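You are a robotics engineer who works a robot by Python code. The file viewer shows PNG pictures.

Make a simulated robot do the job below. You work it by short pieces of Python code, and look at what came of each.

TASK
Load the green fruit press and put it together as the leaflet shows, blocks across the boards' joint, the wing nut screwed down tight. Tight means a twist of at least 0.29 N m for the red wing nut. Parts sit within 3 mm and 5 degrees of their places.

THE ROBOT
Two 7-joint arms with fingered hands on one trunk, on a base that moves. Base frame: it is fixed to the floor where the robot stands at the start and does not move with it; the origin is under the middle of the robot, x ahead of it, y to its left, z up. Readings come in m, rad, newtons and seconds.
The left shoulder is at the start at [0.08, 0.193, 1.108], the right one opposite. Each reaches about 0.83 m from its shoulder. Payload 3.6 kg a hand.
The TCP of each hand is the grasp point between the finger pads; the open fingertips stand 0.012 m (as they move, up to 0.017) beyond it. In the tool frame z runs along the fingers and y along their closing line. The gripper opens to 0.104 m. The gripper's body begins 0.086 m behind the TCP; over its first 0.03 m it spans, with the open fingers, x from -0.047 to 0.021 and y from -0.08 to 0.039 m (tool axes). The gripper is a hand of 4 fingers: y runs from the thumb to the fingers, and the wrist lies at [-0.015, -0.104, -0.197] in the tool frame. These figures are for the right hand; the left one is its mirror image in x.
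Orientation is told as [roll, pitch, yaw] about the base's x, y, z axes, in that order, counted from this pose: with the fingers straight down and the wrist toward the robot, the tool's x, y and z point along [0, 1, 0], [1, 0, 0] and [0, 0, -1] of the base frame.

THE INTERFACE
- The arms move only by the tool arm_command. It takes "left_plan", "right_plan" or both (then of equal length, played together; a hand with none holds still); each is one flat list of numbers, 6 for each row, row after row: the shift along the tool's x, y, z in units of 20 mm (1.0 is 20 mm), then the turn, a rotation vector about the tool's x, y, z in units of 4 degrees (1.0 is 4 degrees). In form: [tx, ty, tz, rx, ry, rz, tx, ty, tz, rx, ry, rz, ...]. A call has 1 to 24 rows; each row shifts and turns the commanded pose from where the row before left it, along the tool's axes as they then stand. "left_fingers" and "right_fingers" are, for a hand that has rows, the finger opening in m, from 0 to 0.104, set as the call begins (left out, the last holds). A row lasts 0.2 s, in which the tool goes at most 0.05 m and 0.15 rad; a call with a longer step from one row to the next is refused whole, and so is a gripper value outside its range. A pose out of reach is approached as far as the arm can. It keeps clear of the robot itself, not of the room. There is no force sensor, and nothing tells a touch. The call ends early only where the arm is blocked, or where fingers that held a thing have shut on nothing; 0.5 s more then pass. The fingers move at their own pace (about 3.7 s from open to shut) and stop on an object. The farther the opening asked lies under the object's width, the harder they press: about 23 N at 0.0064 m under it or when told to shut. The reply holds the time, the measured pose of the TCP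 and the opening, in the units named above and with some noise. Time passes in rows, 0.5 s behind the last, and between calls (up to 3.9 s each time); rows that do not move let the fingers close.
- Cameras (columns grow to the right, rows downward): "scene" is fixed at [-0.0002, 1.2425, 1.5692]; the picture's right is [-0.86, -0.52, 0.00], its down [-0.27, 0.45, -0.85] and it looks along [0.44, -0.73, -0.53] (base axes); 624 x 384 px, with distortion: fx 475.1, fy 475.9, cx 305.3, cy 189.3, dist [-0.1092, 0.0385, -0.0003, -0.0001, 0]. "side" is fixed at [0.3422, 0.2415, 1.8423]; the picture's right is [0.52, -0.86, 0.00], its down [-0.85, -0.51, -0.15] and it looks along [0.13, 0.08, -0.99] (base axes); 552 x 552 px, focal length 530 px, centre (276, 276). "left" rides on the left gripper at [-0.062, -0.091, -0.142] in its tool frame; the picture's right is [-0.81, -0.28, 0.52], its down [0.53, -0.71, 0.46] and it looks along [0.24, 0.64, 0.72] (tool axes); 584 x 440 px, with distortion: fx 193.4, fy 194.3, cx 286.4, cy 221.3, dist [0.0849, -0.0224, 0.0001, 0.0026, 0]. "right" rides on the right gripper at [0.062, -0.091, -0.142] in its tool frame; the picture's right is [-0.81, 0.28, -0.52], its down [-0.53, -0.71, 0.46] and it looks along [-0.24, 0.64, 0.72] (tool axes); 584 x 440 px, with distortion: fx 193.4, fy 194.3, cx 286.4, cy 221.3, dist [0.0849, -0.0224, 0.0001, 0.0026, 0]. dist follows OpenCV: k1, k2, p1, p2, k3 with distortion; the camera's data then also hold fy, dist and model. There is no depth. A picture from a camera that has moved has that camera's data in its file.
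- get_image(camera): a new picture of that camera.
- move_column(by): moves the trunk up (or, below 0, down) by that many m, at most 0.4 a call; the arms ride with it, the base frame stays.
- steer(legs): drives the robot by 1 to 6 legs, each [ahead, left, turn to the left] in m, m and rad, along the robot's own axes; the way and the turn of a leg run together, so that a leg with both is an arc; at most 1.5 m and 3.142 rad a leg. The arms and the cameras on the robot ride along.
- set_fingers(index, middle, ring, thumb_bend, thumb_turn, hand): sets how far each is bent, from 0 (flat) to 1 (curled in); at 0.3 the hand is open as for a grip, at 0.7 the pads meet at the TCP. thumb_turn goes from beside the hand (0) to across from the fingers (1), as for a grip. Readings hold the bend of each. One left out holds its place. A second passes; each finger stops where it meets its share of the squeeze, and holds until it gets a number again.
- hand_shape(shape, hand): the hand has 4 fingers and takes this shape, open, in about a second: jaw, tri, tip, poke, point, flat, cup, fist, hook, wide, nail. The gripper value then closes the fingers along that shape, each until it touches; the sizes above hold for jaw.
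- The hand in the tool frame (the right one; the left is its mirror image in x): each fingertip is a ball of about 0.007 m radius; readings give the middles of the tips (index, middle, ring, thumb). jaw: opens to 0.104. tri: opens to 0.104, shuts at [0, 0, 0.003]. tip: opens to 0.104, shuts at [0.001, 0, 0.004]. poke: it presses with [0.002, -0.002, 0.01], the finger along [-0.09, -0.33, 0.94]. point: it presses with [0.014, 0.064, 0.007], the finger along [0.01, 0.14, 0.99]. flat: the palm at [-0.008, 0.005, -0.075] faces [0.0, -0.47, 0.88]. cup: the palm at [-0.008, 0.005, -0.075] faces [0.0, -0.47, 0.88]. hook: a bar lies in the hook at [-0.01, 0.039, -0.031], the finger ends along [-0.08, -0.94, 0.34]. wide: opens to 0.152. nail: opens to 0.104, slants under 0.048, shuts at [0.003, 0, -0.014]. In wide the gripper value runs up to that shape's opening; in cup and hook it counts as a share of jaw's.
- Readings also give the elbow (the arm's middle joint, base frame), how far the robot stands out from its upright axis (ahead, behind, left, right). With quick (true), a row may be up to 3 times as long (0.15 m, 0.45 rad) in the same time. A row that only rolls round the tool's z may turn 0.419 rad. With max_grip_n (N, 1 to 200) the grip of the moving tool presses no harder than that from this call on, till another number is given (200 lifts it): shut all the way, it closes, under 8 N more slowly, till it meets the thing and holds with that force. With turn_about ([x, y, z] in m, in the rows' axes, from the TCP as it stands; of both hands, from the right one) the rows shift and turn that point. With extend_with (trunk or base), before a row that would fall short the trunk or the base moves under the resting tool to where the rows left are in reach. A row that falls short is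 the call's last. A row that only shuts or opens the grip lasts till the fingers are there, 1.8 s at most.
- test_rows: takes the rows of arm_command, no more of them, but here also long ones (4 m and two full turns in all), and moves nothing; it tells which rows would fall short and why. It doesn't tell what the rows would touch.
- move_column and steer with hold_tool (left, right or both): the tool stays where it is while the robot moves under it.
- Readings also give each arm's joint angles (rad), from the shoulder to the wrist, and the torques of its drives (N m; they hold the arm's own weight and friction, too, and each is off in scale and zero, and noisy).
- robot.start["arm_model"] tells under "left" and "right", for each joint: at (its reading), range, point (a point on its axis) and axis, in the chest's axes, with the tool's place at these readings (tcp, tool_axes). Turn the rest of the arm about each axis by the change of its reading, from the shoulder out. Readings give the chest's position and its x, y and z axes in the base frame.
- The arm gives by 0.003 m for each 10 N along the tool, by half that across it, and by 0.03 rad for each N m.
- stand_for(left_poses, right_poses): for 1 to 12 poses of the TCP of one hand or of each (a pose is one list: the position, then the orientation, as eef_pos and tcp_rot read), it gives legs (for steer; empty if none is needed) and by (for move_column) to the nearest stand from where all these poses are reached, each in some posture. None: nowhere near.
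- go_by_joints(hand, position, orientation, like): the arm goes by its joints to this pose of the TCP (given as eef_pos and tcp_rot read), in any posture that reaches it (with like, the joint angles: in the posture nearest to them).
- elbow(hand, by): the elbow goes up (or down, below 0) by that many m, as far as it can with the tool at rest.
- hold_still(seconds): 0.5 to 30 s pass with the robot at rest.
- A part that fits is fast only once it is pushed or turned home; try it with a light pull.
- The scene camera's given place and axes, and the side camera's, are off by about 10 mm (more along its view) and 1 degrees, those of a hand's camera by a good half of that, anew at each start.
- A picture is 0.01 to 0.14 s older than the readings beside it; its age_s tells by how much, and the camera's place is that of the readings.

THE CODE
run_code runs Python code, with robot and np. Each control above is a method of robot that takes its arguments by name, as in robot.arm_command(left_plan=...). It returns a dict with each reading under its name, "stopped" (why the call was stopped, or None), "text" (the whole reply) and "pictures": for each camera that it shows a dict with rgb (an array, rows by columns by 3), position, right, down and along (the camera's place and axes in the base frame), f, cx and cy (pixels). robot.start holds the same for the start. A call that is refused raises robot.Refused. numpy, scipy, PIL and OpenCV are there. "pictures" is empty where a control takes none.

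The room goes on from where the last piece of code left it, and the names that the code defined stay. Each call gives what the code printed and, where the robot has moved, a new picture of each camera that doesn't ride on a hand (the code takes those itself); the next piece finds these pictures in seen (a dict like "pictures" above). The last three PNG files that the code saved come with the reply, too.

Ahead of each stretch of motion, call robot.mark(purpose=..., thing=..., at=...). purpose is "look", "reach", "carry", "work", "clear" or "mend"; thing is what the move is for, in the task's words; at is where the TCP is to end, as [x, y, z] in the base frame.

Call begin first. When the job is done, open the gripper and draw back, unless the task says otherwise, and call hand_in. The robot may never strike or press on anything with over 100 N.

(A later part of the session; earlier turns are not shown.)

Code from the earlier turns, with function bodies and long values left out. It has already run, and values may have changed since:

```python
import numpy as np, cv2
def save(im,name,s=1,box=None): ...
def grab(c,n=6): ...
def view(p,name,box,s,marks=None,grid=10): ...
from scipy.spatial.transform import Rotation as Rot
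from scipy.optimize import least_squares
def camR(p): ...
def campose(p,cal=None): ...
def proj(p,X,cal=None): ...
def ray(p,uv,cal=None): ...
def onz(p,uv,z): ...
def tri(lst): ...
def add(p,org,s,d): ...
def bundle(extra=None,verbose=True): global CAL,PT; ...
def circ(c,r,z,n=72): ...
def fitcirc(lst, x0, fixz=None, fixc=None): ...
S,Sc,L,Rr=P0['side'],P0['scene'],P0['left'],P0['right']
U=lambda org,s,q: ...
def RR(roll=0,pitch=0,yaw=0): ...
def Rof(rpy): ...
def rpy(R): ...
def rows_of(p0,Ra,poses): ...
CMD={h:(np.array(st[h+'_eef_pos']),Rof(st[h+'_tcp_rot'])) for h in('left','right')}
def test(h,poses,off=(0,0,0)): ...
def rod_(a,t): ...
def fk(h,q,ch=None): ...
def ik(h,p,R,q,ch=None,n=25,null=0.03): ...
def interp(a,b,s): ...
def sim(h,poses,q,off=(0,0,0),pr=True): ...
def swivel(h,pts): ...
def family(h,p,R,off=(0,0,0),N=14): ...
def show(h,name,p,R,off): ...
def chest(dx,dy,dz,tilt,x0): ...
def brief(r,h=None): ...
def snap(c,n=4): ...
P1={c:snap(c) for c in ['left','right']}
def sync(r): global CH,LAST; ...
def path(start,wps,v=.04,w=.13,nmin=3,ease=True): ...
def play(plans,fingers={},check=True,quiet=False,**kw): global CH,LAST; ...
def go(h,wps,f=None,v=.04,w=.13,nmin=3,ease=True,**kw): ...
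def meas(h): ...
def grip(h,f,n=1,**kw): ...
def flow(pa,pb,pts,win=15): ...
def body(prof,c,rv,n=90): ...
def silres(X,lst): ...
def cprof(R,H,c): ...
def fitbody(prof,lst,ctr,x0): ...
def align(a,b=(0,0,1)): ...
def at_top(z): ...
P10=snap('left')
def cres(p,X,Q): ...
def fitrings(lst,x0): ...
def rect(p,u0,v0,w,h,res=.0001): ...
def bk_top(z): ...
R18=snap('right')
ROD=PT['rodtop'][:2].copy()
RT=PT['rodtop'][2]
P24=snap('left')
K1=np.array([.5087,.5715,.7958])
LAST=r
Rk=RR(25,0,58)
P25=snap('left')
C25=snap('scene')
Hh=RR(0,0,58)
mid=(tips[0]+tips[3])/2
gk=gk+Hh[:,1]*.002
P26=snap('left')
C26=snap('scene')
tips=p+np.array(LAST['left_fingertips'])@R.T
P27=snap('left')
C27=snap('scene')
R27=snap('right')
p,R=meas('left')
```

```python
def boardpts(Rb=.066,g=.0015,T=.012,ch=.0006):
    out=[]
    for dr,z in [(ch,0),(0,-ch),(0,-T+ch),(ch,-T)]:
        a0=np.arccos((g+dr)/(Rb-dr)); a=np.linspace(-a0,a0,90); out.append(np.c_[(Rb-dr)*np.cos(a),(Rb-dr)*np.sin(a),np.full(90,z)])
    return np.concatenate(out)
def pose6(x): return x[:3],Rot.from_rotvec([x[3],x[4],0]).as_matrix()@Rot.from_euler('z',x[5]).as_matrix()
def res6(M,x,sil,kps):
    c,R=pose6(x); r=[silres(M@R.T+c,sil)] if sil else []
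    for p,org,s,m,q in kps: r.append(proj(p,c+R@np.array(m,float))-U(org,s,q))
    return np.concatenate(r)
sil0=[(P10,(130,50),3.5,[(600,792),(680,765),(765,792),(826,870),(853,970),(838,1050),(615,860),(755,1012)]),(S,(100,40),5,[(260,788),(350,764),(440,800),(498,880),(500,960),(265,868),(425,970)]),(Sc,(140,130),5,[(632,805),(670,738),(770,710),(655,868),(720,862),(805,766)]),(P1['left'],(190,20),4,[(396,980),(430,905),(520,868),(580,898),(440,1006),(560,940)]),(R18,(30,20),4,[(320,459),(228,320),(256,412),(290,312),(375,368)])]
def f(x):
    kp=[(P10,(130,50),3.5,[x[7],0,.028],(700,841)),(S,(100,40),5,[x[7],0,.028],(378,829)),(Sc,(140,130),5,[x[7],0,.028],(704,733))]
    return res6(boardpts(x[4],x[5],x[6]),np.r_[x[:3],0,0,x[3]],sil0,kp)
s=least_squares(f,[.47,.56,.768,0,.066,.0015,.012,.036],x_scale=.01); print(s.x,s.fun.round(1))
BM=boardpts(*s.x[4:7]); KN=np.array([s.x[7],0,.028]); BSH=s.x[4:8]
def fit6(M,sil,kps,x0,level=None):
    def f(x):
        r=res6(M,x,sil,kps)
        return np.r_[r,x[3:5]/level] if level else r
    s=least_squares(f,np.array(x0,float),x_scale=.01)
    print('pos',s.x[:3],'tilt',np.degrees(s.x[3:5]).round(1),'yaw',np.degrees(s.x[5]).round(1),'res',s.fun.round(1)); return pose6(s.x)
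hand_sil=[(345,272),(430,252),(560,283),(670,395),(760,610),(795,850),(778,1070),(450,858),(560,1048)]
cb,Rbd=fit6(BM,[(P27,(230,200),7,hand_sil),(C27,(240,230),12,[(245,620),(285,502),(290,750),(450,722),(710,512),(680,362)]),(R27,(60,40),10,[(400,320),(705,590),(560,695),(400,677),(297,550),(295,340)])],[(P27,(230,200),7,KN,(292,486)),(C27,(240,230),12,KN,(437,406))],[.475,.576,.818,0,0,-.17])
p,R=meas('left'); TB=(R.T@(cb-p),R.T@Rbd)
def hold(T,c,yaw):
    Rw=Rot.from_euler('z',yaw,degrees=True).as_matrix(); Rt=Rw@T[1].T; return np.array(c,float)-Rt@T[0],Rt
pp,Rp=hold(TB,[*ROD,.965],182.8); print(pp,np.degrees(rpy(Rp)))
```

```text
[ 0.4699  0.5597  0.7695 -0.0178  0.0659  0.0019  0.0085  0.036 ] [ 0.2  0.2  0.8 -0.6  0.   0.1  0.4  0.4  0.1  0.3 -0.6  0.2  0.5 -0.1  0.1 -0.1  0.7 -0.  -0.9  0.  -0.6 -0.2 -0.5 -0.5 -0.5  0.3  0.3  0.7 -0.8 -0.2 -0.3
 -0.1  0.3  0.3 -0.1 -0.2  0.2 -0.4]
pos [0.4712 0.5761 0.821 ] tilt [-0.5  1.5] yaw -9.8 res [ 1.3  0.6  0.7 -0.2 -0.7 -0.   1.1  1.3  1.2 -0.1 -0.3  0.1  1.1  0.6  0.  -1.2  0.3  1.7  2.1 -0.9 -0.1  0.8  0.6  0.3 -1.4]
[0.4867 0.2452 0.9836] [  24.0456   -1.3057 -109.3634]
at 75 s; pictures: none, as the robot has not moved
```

```python
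BM=boardpts(.0659,.0018,.0098)
cb,Rbd=fit6(BM,[(P27,(230,200),7,hand_sil),(C27,(240,230),12,[(245,620),(285,502),(290,750),(450,722),(710,512),(680,362)]),(R27,(60,40),10,[(400,320),(705,590),(560,695),(400,677),(297,550),(295,340)])],[(P27,(230,200),7,KN,(292,486)),(C27,(240,230),12,KN,(437,406))],[.475,.576,.818,0,0,-.17],level=.003)
p,R=meas('left'); TB=(R.T@(cb-p),R.T@Rbd)
pp,Rp=hold(TB,[ROD[0]-.008,ROD[1],.962],182.8); print(pp,np.degrees(rpy(Rp)))
def cyl(X,r,top):
    dr=np.linalg.norm(X[:,:2]-ROD,axis=1)-r; dz=X[:,2]-top
    return np.where((dr>0)&(dz>0),np.hypot(dr,dz),np.maximum(dr,dz))
def handpts(h):
    H=np.array([[0,-.03,-.055,.013],[0,-.033,-.078,.018],[.028,.031,-.073,.012],[-.008,.031,-.073,.012],[.028,.025,-.035,.01],[.028,0,-.04,.01],[.03,0,-.09,.013],[.015,-.06,-.135,.035],[.015,-.104,-.197,.045],[-.062,-.091,-.142,.025]])
    if h=='right': H[:,0]*=-1
    return np.r_[H,np.c_[np.array(LAST[h+'_fingertips']),np.full(4,.007)]]
def clear(h,pl,T=None,M=None):
    H=handpts(h)
    for p,R in pl:
        X=p+H[:,:3]@R.T; s='%s yaw %4.0f hand: rod %.3f basket %.3f'%(p.round(3),np.degrees(rpy(R)[2]),(cyl(X,.008,RT)-H[:,3]).min(),(cyl(X,.078,.941)-H[:,3]).min())
        if T: Y=p+(M@T[1].T+T[0])@R.T; s+=' | part: rod %.3f basket %.3f minz %.3f'%(cyl(Y,.008,RT).min(),cyl(Y,.078,.941).min(),Y[:,2].min())
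        print(s)
BMc=np.r_[BM,np.c_[np.full(24,.002),np.r_[np.linspace(-.066,-.01,12),np.linspace(.01,.066,12)],np.full(24,-.01)]]
wp=[([.48,.47,.95],RR(25,0,-15)),([.44,.32,.995],RR(25,0,-90)),(pp+[-.025,.004,.004],Rp),(pp,Rp)]
pl=path(CMD['left'],wp,v=.025,w=.145); print(len(pl)); clear('left',pl+[hold(TB,[*ROD,.921],182.8)],TB,BMc)
print(test('left',wp+[hold(TB,[*ROD,.921],182.8)])['text'])
```

```text
pos [0.4712 0.5768 0.8207] tilt [-0.1  0.1] yaw -10.0 res [ 0.3  0.2  0.6 -0.  -0.7 -0.4  0.6  1.4  1.5 -0.3 -0.7 -0.3  0.9  0.   0.3 -1.7  0.5  1.4  1.5 -1.2 -0.2 -0.3  1.2  0.4 -1.4 -0.3  0.3]
[0.4781 0.2456 0.9799] [  25.0815   -0.1871 -109.2237]
24
[0.509 0.569 0.844] yaw   55 hand: rod 0.144 basket 0.078 | part: rod 0.258 basket 0.188 minz 0.816
[0.507 0.562 0.857] yaw   48 hand: rod 0.134 basket 0.066 | part: rod 0.255 basket 0.185 minz 0.828
[0.504 0.552 0.872] yaw   40 hand: rod 0.123 basket 0.060 | part: rod 0.250 basket 0.180 minz 0.844
[0.501 0.541 0.886] yaw   32 hand: rod 0.117 basket 0.062 | part: rod 0.245 basket 0.175 minz 0.858
[0.497 0.53  0.9  ] yaw   24 hand: rod 0.118 basket 0.071 | part: rod 0.238 basket 0.168 minz 0.872
[0.494 0.518 0.913] yaw   16 hand: rod 0.125 basket 0.084 | part: rod 0.230 basket 0.160 minz 0.885
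[0.49  0.506 0.924] yaw    8 hand: rod 0.137 basket 0.100 | part: rod 0.221 basket 0.151 minz 0.896
[0.487 0.494 0.935] yaw   -0 hand: rod 0.152 basket 0.117 | part: rod 0.211 basket 0.141 minz 0.907
[0.483 0.481 0.944] yaw   -8 hand: rod 0.168 basket 0.118 | part: rod 0.200 basket 0.130 minz 0.915
[0.479 0.468 0.951] yaw  -16 hand: rod 0.156 basket 0.110 | part: rod 0.188 basket 0.118 minz 0.923
[0.475 0.454 0.958] yaw  -24 hand: rod 0.143 basket 0.104 | part: rod 0.175 basket 0.105 minz 0.930
[0.47  0.441 0.965] yaw  -33 hand: rod 0.132 basket 0.101 | part: rod 0.161 basket 0.091 minz 0.937
[0.464 0.427 0.971] yaw  -41 hand: rod 0.125 basket 0.099 | part: rod 0.147 basket 0.077 minz 0.943
[0.459 0.412 0.977] yaw  -49 hand: rod 0.120 basket 0.088 | part: rod 0.131 basket 0.061 minz 0.949
[0.454 0.397 0.983] yaw  -57 hand: rod 0.118 basket 0.079 | part: rod 0.113 basket 0.046 minz 0.954
[0.449 0.38  0.987] yaw  -65 hand: rod 0.110 basket 0.070 | part: rod 0.095 basket 0.031 minz 0.959
[0.444 0.363 0.991] yaw  -73 hand: rod 0.097 basket 0.063 | part: rod 0.075 basket 0.023 minz 0.963
[0.441 0.344 0.994] yaw  -81 hand: rod 0.086 basket 0.056 | part: rod 0.053 basket 0.025 minz 0.966
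[0.44  0.322 0.995] yaw  -89 hand: rod 0.076 basket 0.050 | part: rod 0.030 basket 0.026 minz 0.967
[0.441 0.299 0.993] yaw  -97 hand: rod 0.067 basket 0.044 | part: rod 0.023 basket 0.024 minz 0.965
[0.444 0.275 0.99 ] yaw -104 hand: rod 0.063 basket 0.039 | part: rod 0.031 basket 0.021 minz 0.962
[0.451 0.252 0.985] yaw -109 hand: rod 0.053 basket 0.033 | part: rod 0.029 basket 0.016 minz 0.957
[0.468 0.246 0.981] yaw -109 hand: rod 0.036 basket 0.029 | part: rod 0.013 basket 0.012 minz 0.953
[0.478 0.246 0.98 ] yaw -109 hand: rod 0.026 basket 0.028 | part: rod 0.006 basket 0.011 minz 0.952
[0.486 0.246 0.939] yaw -109 hand: rod 0.013 basket -0.013 | part: rod 0.002 basket -0.030 minz 0.911
every row is in reach
left fingertips at the last pose, as now bent (base frame): [[0.483, 0.236, 0.935], [0.471, 0.252, 0.995], [0.483, 0.25, 1.009], [0.492, 0.259, 0.936]]
at 75 s; pictures: scene, side
```

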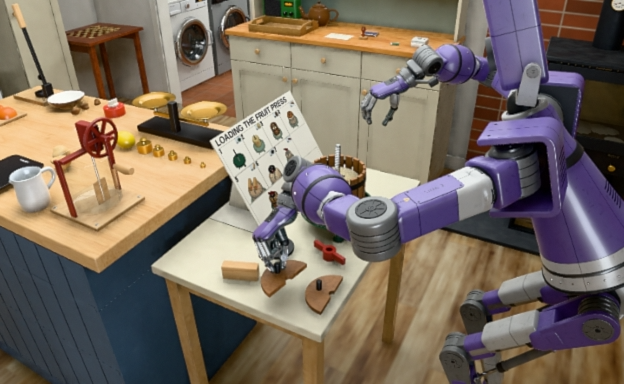

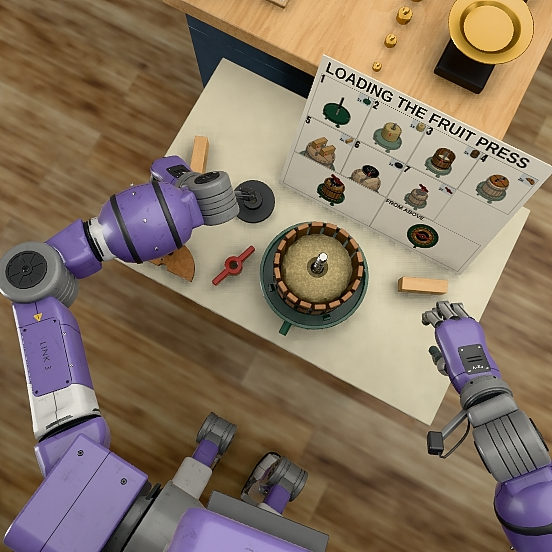

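```python
r=play({'left':pl})
P28=snap('left'); S28=snap('side'); R28=snap('right'); p,R=meas('left')
Y=p+(BM[::3]@TB[1].T+TB[0])@R.T
view(P28,'a.png',(200,200,400,400),6,marks=proj(P28,np.r_[Y,circ(ROD,.068,.94,90)]))
view(S28,'b.png',(250,205,380,345),8,marks=proj(S28,Y))
view(R28,'c.png',(100,80,250,210),8,marks=proj(R28,Y))
```

```text
t 80.7 stopped None
left [0.4756 0.2443 0.9792] [  24.92   -0.46 -109.15] w 0.0063 tip [0.67, 1.0, 1.0, 0.65, 1.0]
  tips [[-0.0009, 0.009, 0.0037], [0.0093, -0.0021, -0.058], [0.0268, -0.0042, -0.0649], [-0.0006, -0.0138, 0.0031]]
  q [2.023, 0.991, -1.239, 2.021, 1.908, -1.098, -1.063] tau [11.03, 1.29, 7.45, -0.67, 0.3, 0.5, 0.17] elbow [0.276, 0.5926, 1.0915]
  err mm [-2.5 -1.3 -0.7] deg [-0.2   0.24  0.07]
at 81 s; pictures: scene, side, a.png, b.png, c.png
```

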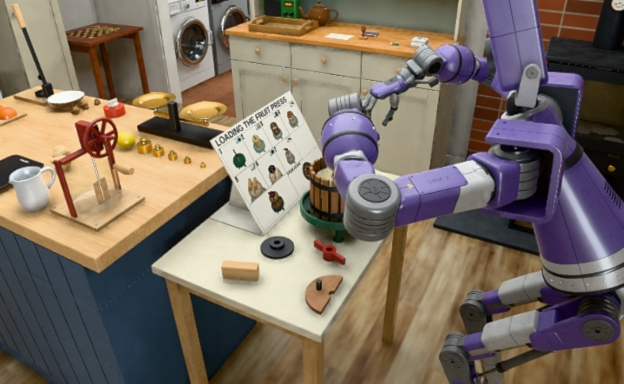

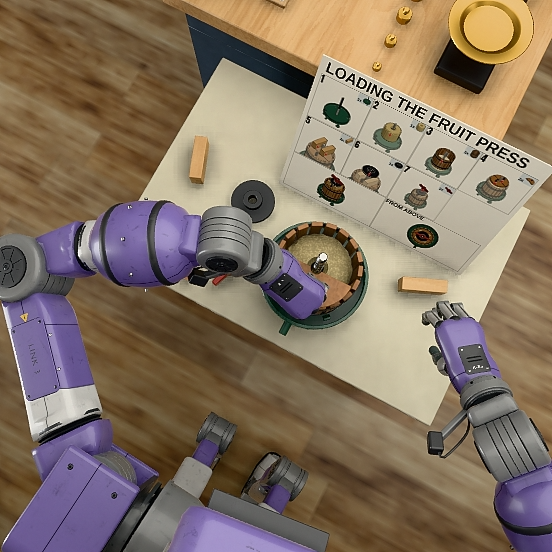

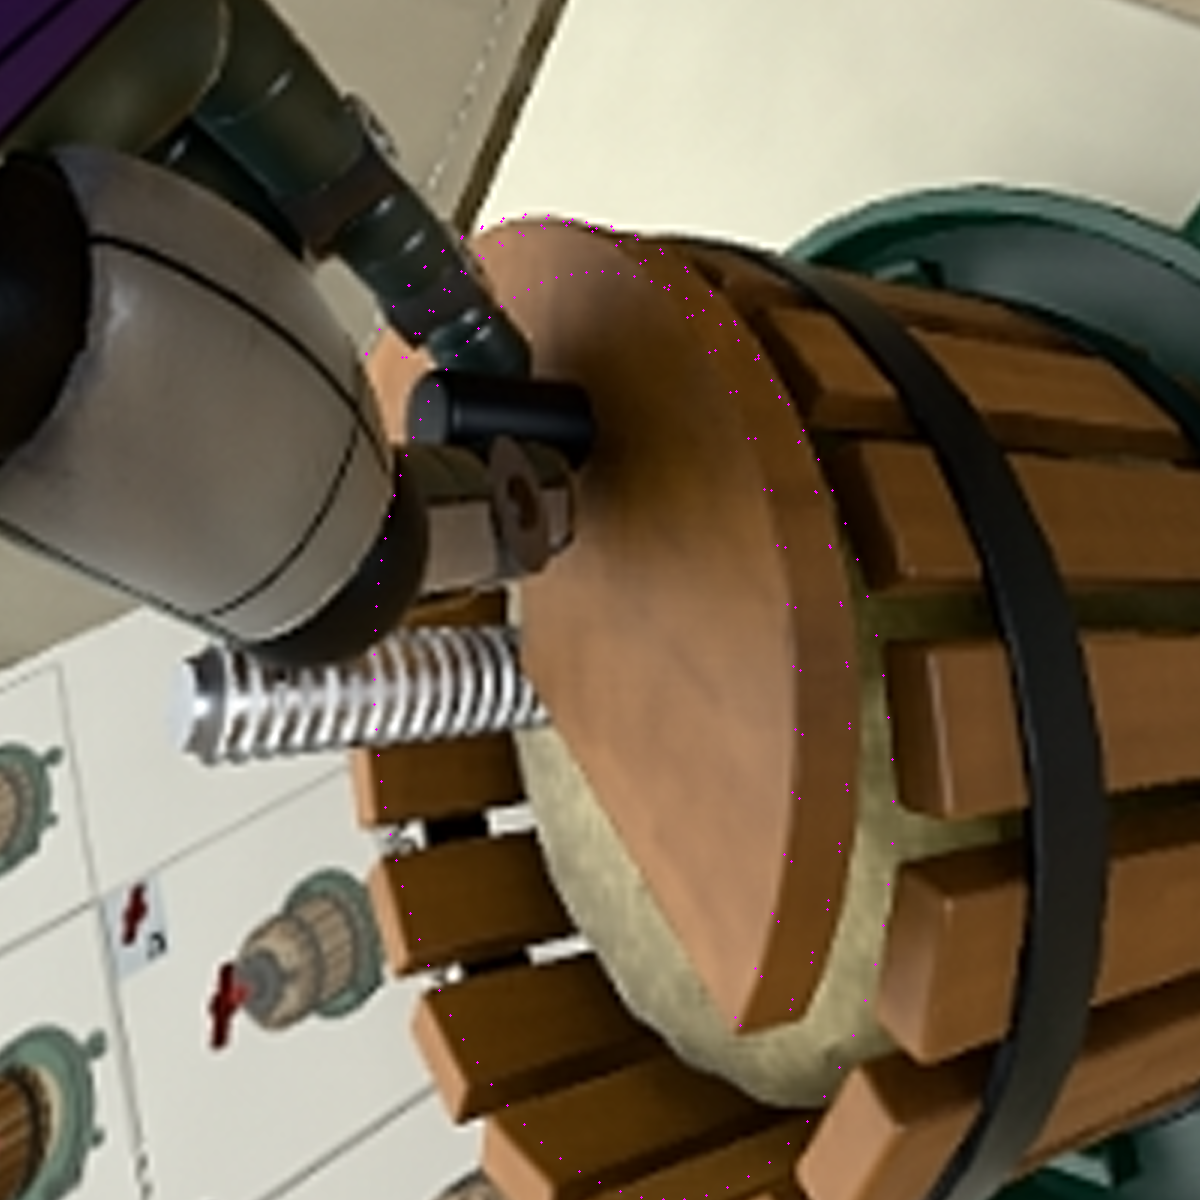

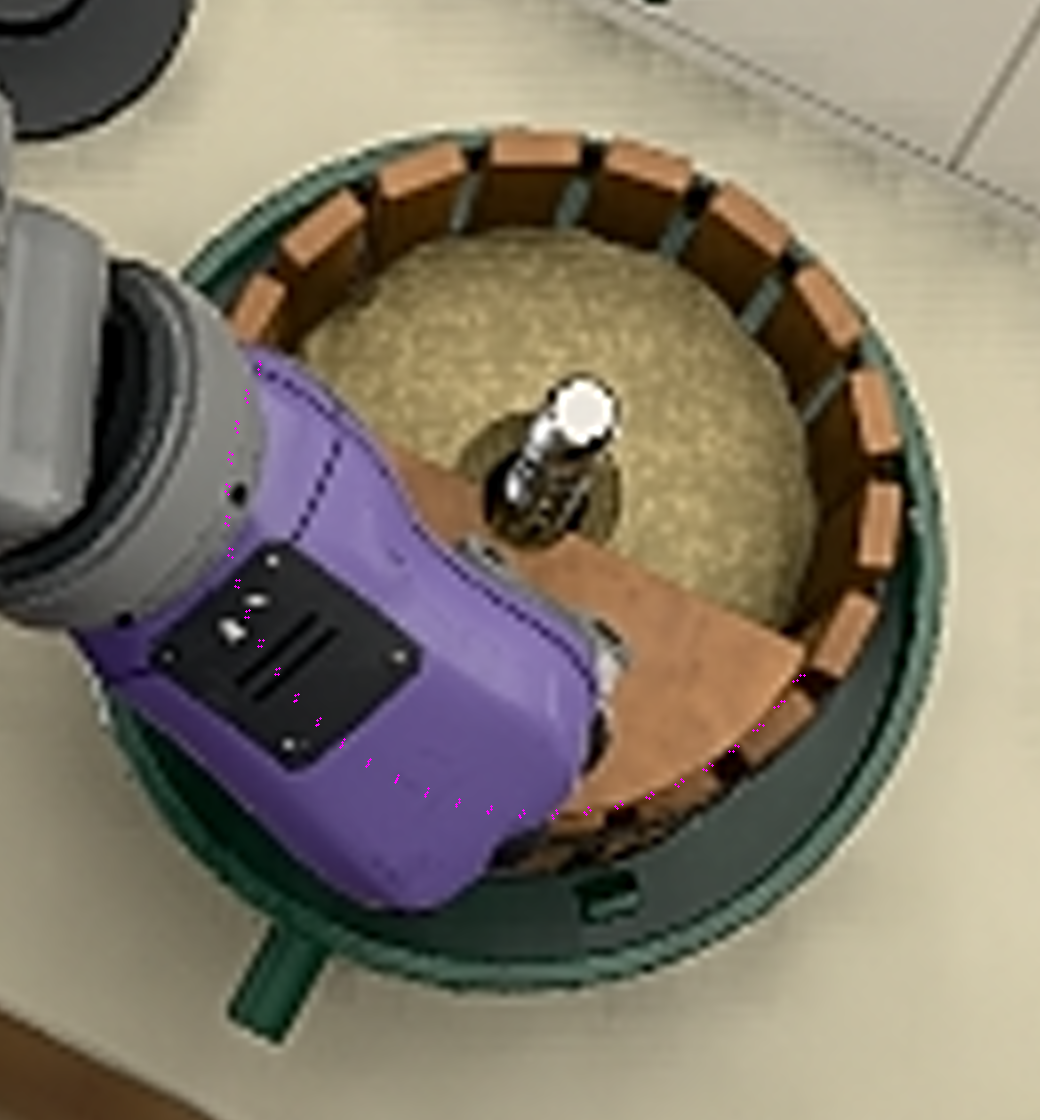

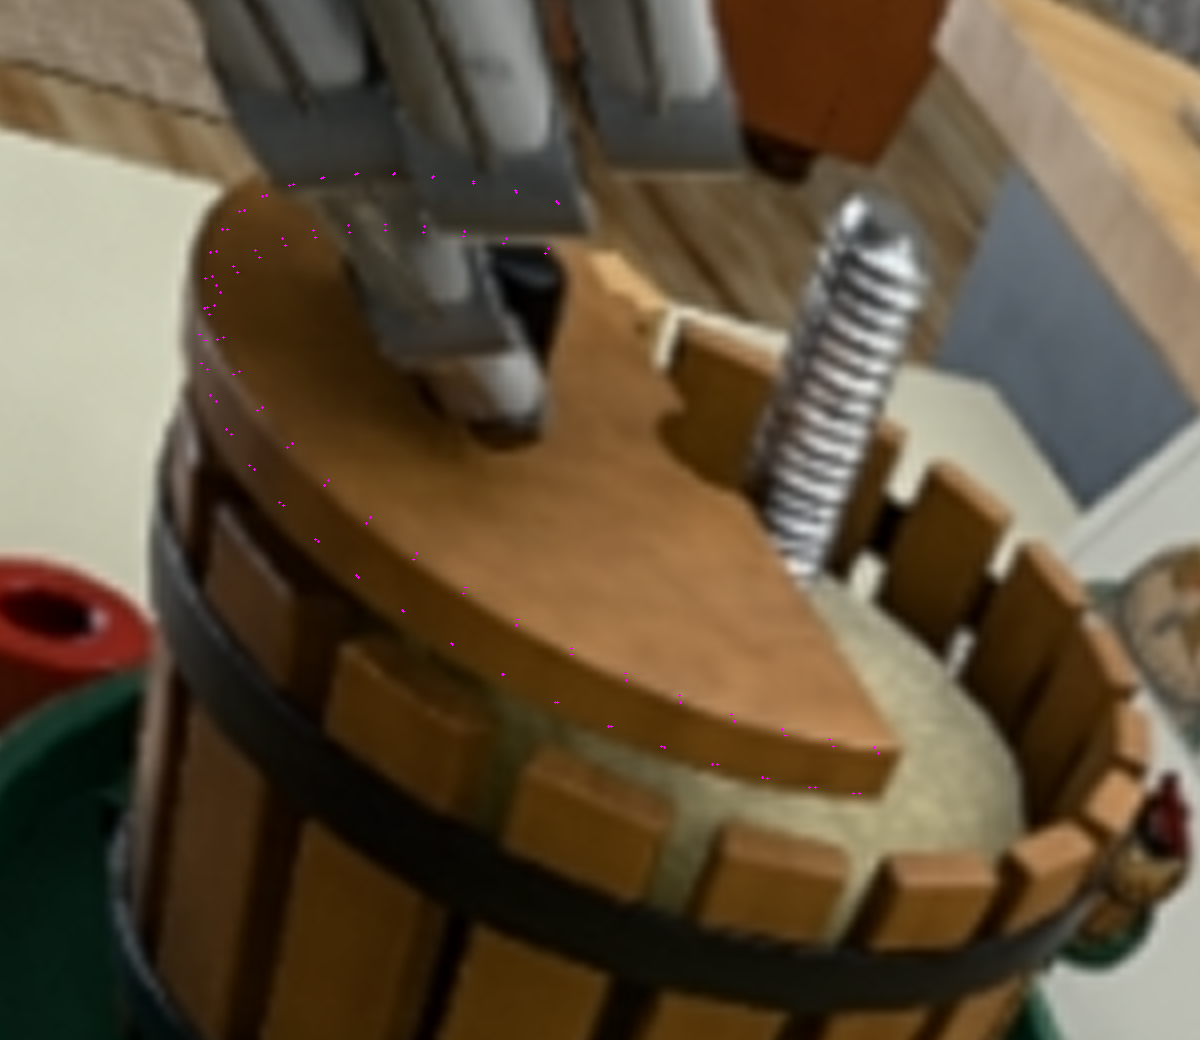

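```python
print(proj(P28,[*ROD,RT])-U((200,200),6,(186,706)),proj(R28,[*ROD,RT])-U((100,80),8,(882,220)),proj(S28,[*ROD,RT])-U((250,205),8,(582,410)))
print((proj(R28,[[*ROD,z] for z in(.95,.96,.98,1.0)])-(100,80))*8,(proj(P28,[[*ROD,z] for z in(.96,.98,1.0)])-(200,200))*6)
CL,CR=[.0018,.0655,0],[.0018,-.0655,0]
silS=(S28,(250,205),8,[(430,465),(620,559),(740,620),(780,690),(700,766),(600,803)])
silR=(R28,(100,80),8,[(205,215),(186,320),(230,470),(400,625),(600,738),(800,795),(800,590),(860,688),(640,335)])
silL=(P28,(200,200),6,[(540,218),(720,295),(815,460),(858,700),(835,940),(600,795),(690,945)])
x0=[.515,.249,.961,0,0,np.pi+.05]
c1,R1=fit6(BM,[silS,silR],[(S28,(250,205),8,CL,(806,653)),(R28,(100,80),8,CL,(900,750))],x0,level=.03)
c2,R2=fit6(BM,[silS,silR,silL],[(S28,(250,205),8,CL,(806,653)),(R28,(100,80),8,CL,(900,750)),(P28,(200,200),6,CR,(737,1032)),(P28,(200,200),6,KN,(432,414))],x0,level=.03)
print(p+R@TB[0])
print('notch',onz(S28,U((250,205),8,(570,534)),c2[2]),onz(S28,U((250,205),8,(482,490)),c2[2]))
```

```text
[ 1.1359 -2.7703] [ 0.4372 -0.8256] [0.0442 0.2262]
[[775.5794 524.8754]
 [792.6512 477.2613]
 [828.8849 375.2306]
 [868.2879 262.8781]] [[471.1687 666.8859]
 [365.8195 674.9071]
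 [246.551  684.7216]]
pos [0.5128 0.2494 0.9611] tilt [ 1.7 -1.2] yaw 184.5 res [-0.4 -0.2 -0.3 -0.3 -0.2 -0.9  0.4 -0.3  0.5  0.   0.6  0.8  0.6  0.4  0.7 -0.  -0.4 -0.1  0.3  1.  -0.7]
pos [0.5133 0.2498 0.9611] tilt [ 2. -1.] yaw 183.9 res [-0.8 -0.3 -0.2  0.   0.2 -0.5  0.6  0.2  1.1  0.4  0.8  0.9  0.6  0.6  0.1  0.1 -0.7 -0.4 -0.1  1.   1.   0.3 -0.3 -0.3 -0.5  0.3  0.1  0.2 -0.2 -0.4  1.2
 -0.6]
[0.5143 0.2477 0.9611]
notch [0.5113 0.2386 0.9611] [0.5098 0.2591 0.9611]
at 81 s; pictures: none, as the robot has not moved
```

```python
p,R=meas('left'); cc=np.array([.513,.2494,.9611]); Rc=pose6(np.r_[cc,np.radians([1.4,-.9,184.1])])[1]
TB=(R.T@(cc-p),R.T@Rc); lag=p-CMD['left'][0]
TG=np.array([.5243,.2492])
pp,Rp=hold(TB,[*TG,.954],182.8)
r=go('left',[(pp-lag*.4,Rp)],v=.005,ease=False)
def look3(Y=None,extra=None):
    global PL,PS,PR
    PL=snap('left'); PS=snap('side'); PR=snap('right')
    view(PL,'a.png',(200,200,400,400),6,marks=None if Y is None else proj(PL,Y))
    view(PS,'b.png',(260,210,380,330),9,marks=None if Y is None else proj(PS,Y))
    view(PR,'c.png',(100,80,250,210),8,marks=None if Y is None else proj(PR,Y))
def boardat(c,yaw):
    a=np.linspace(-1.4,1.4,9); M=np.r_[BM[90:180:4],BM[179:180],np.c_[.0105*np.cos(a),.0105*np.sin(a),0*a],np.c_[np.full(8,.0018),[-.055,-.044,-.033,-.022,.022,.033,.044,.055],np.zeros(8)],[KN]]
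    return np.array(c)+M@Rot.from_euler('z',yaw,degrees=True).as_matrix().T
look3(boardat([*TG,.954],182.8))
```

```text
t 81.7 stopped None
left [0.4868 0.2438 0.9742] [  24.29   -2.06 -110.52] w 0.0063 tip [0.67, 1.0, 1.0, 0.65, 1.0]
  tips [[-0.0009, 0.009, 0.0037], [0.0093, -0.0021, -0.058], [0.0268, -0.0042, -0.0649], [-0.0006, -0.0138, 0.0031]]
  q [1.993, 0.969, -1.229, 1.948, 1.951, -1.11, -1.145] tau [11.89, 0.85, 7.6, -0.44, 0.5, 0.35, 0.17] elbow [0.2799, 0.5889, 1.0844]
  err mm [-1.3 -2.1  1.1] deg [ 0.1   0.22 -0.09]
at 82 s; pictures: scene, side, a.png, b.png, c.png
```

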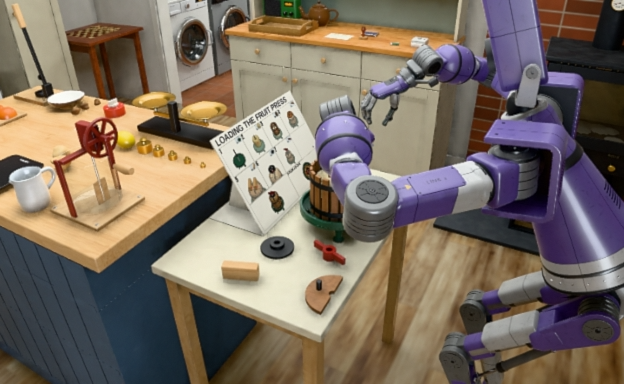

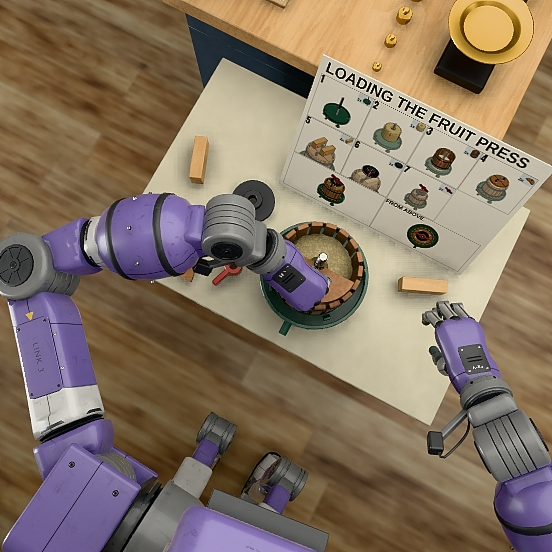

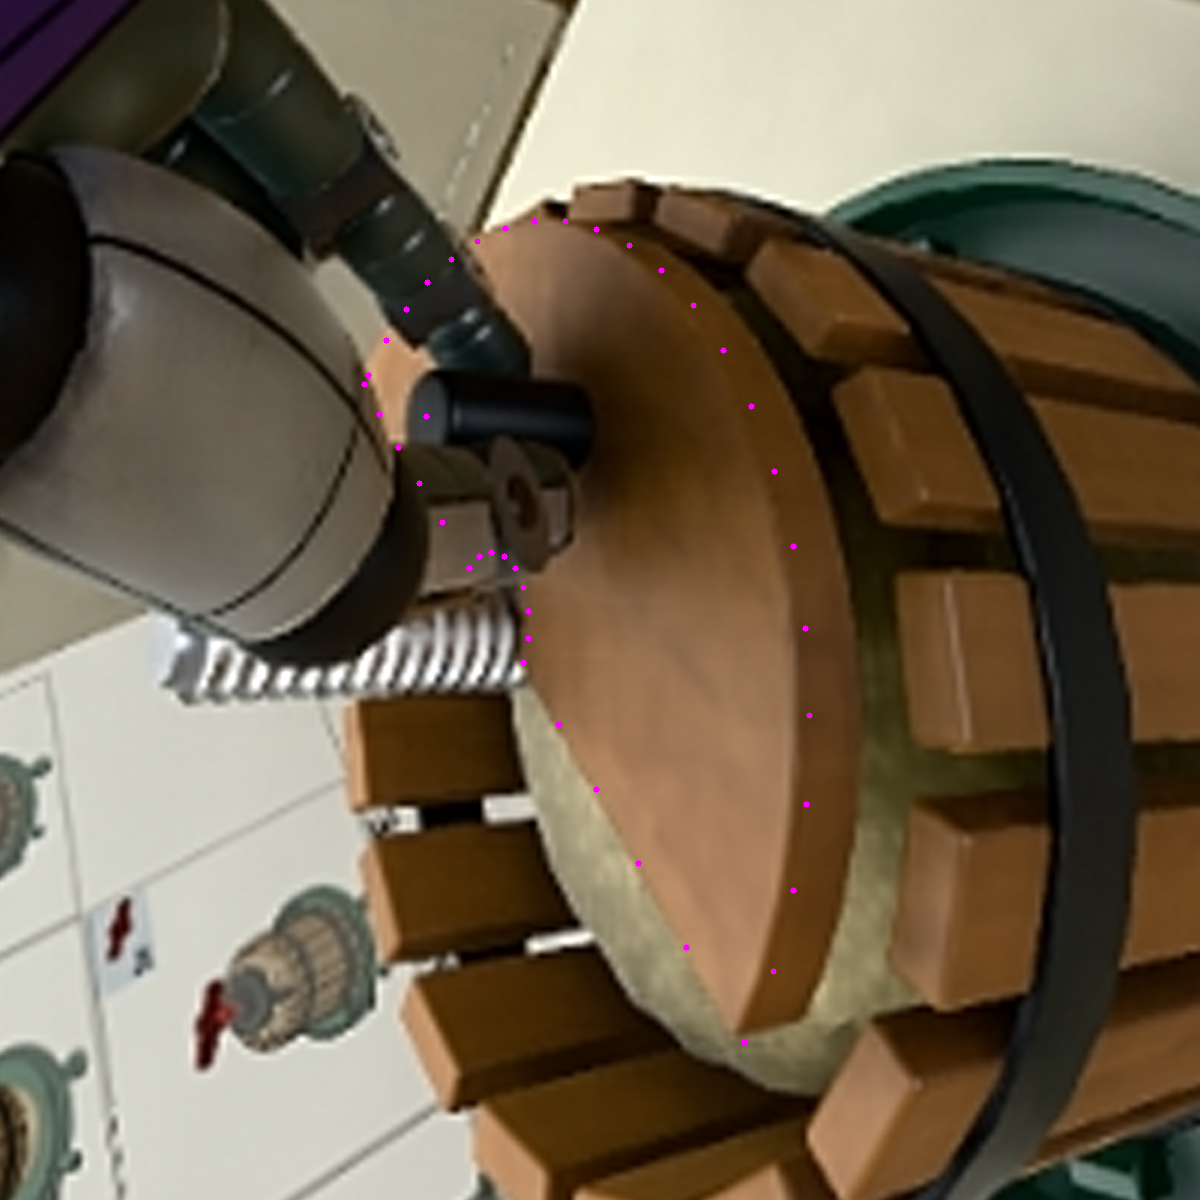

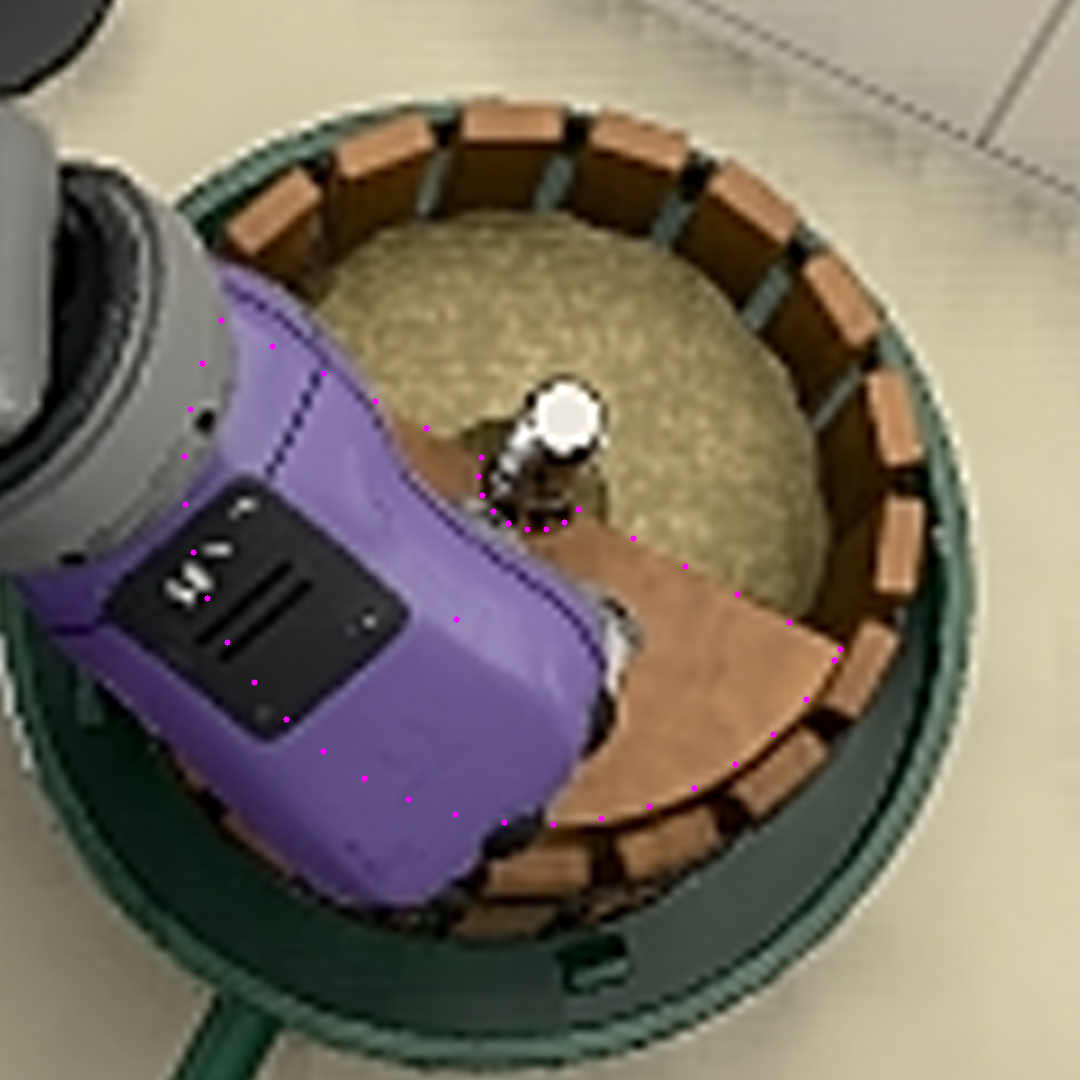

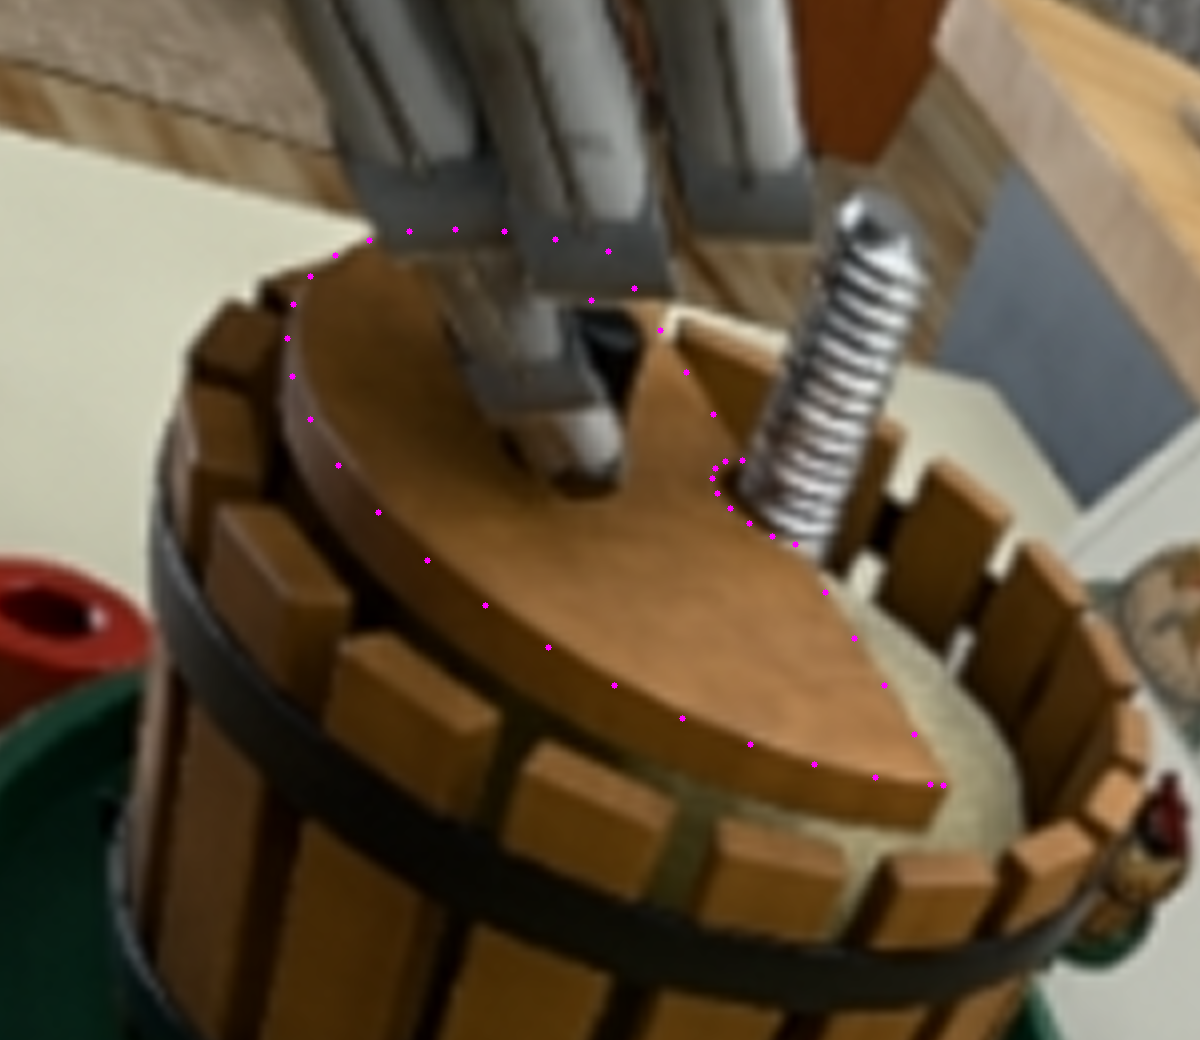

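```python
P29=PL
bp=[U((200,200),6,q) for q in [(430,390),(590,420),(790,700),(770,500),(700,600),(640,760)]]
pc=CMD['left'][0]+[-.0004,-.0004,0]
r=go('left',[(pc-[0,0,.0335],Rp)],v=.005)
look3(boardat([*TG,.921],182.8)); print(flow(P29,PL,bp))
```

```text
t 83.8 stopped None
left [0.4866 0.2447 0.9407] [  24.29   -2.06 -110.41] w 0.0063 tip [0.67, 1.0, 1.0, 0.65, 1.0]
  tips [[-0.0009, 0.009, 0.0037], [0.0093, -0.0021, -0.058], [0.0268, -0.0042, -0.0649], [-0.0006, -0.0138, 0.0031]]
  q [1.92, 0.977, -1.246, 1.962, 1.904, -1.056, -1.178] tau [11.61, 1.77, 6.93, 0.19, 0.43, 0.14, 0.29] elbow [0.2753, 0.5878, 1.0707]
  err mm [-1.1 -0.8  1.1] deg [0.1  0.22 0.02]
[[ -0.0036  -0.2976]
 [ -0.7654  -0.2209]
 [  9.9817 -13.3879]
 [ -7.6958 -15.0686]
 [ -4.7607  -1.5688]
 [-30.3112 -11.6422]]
at 84 s; pictures: scene, side, a.png, b.png, c.png
```

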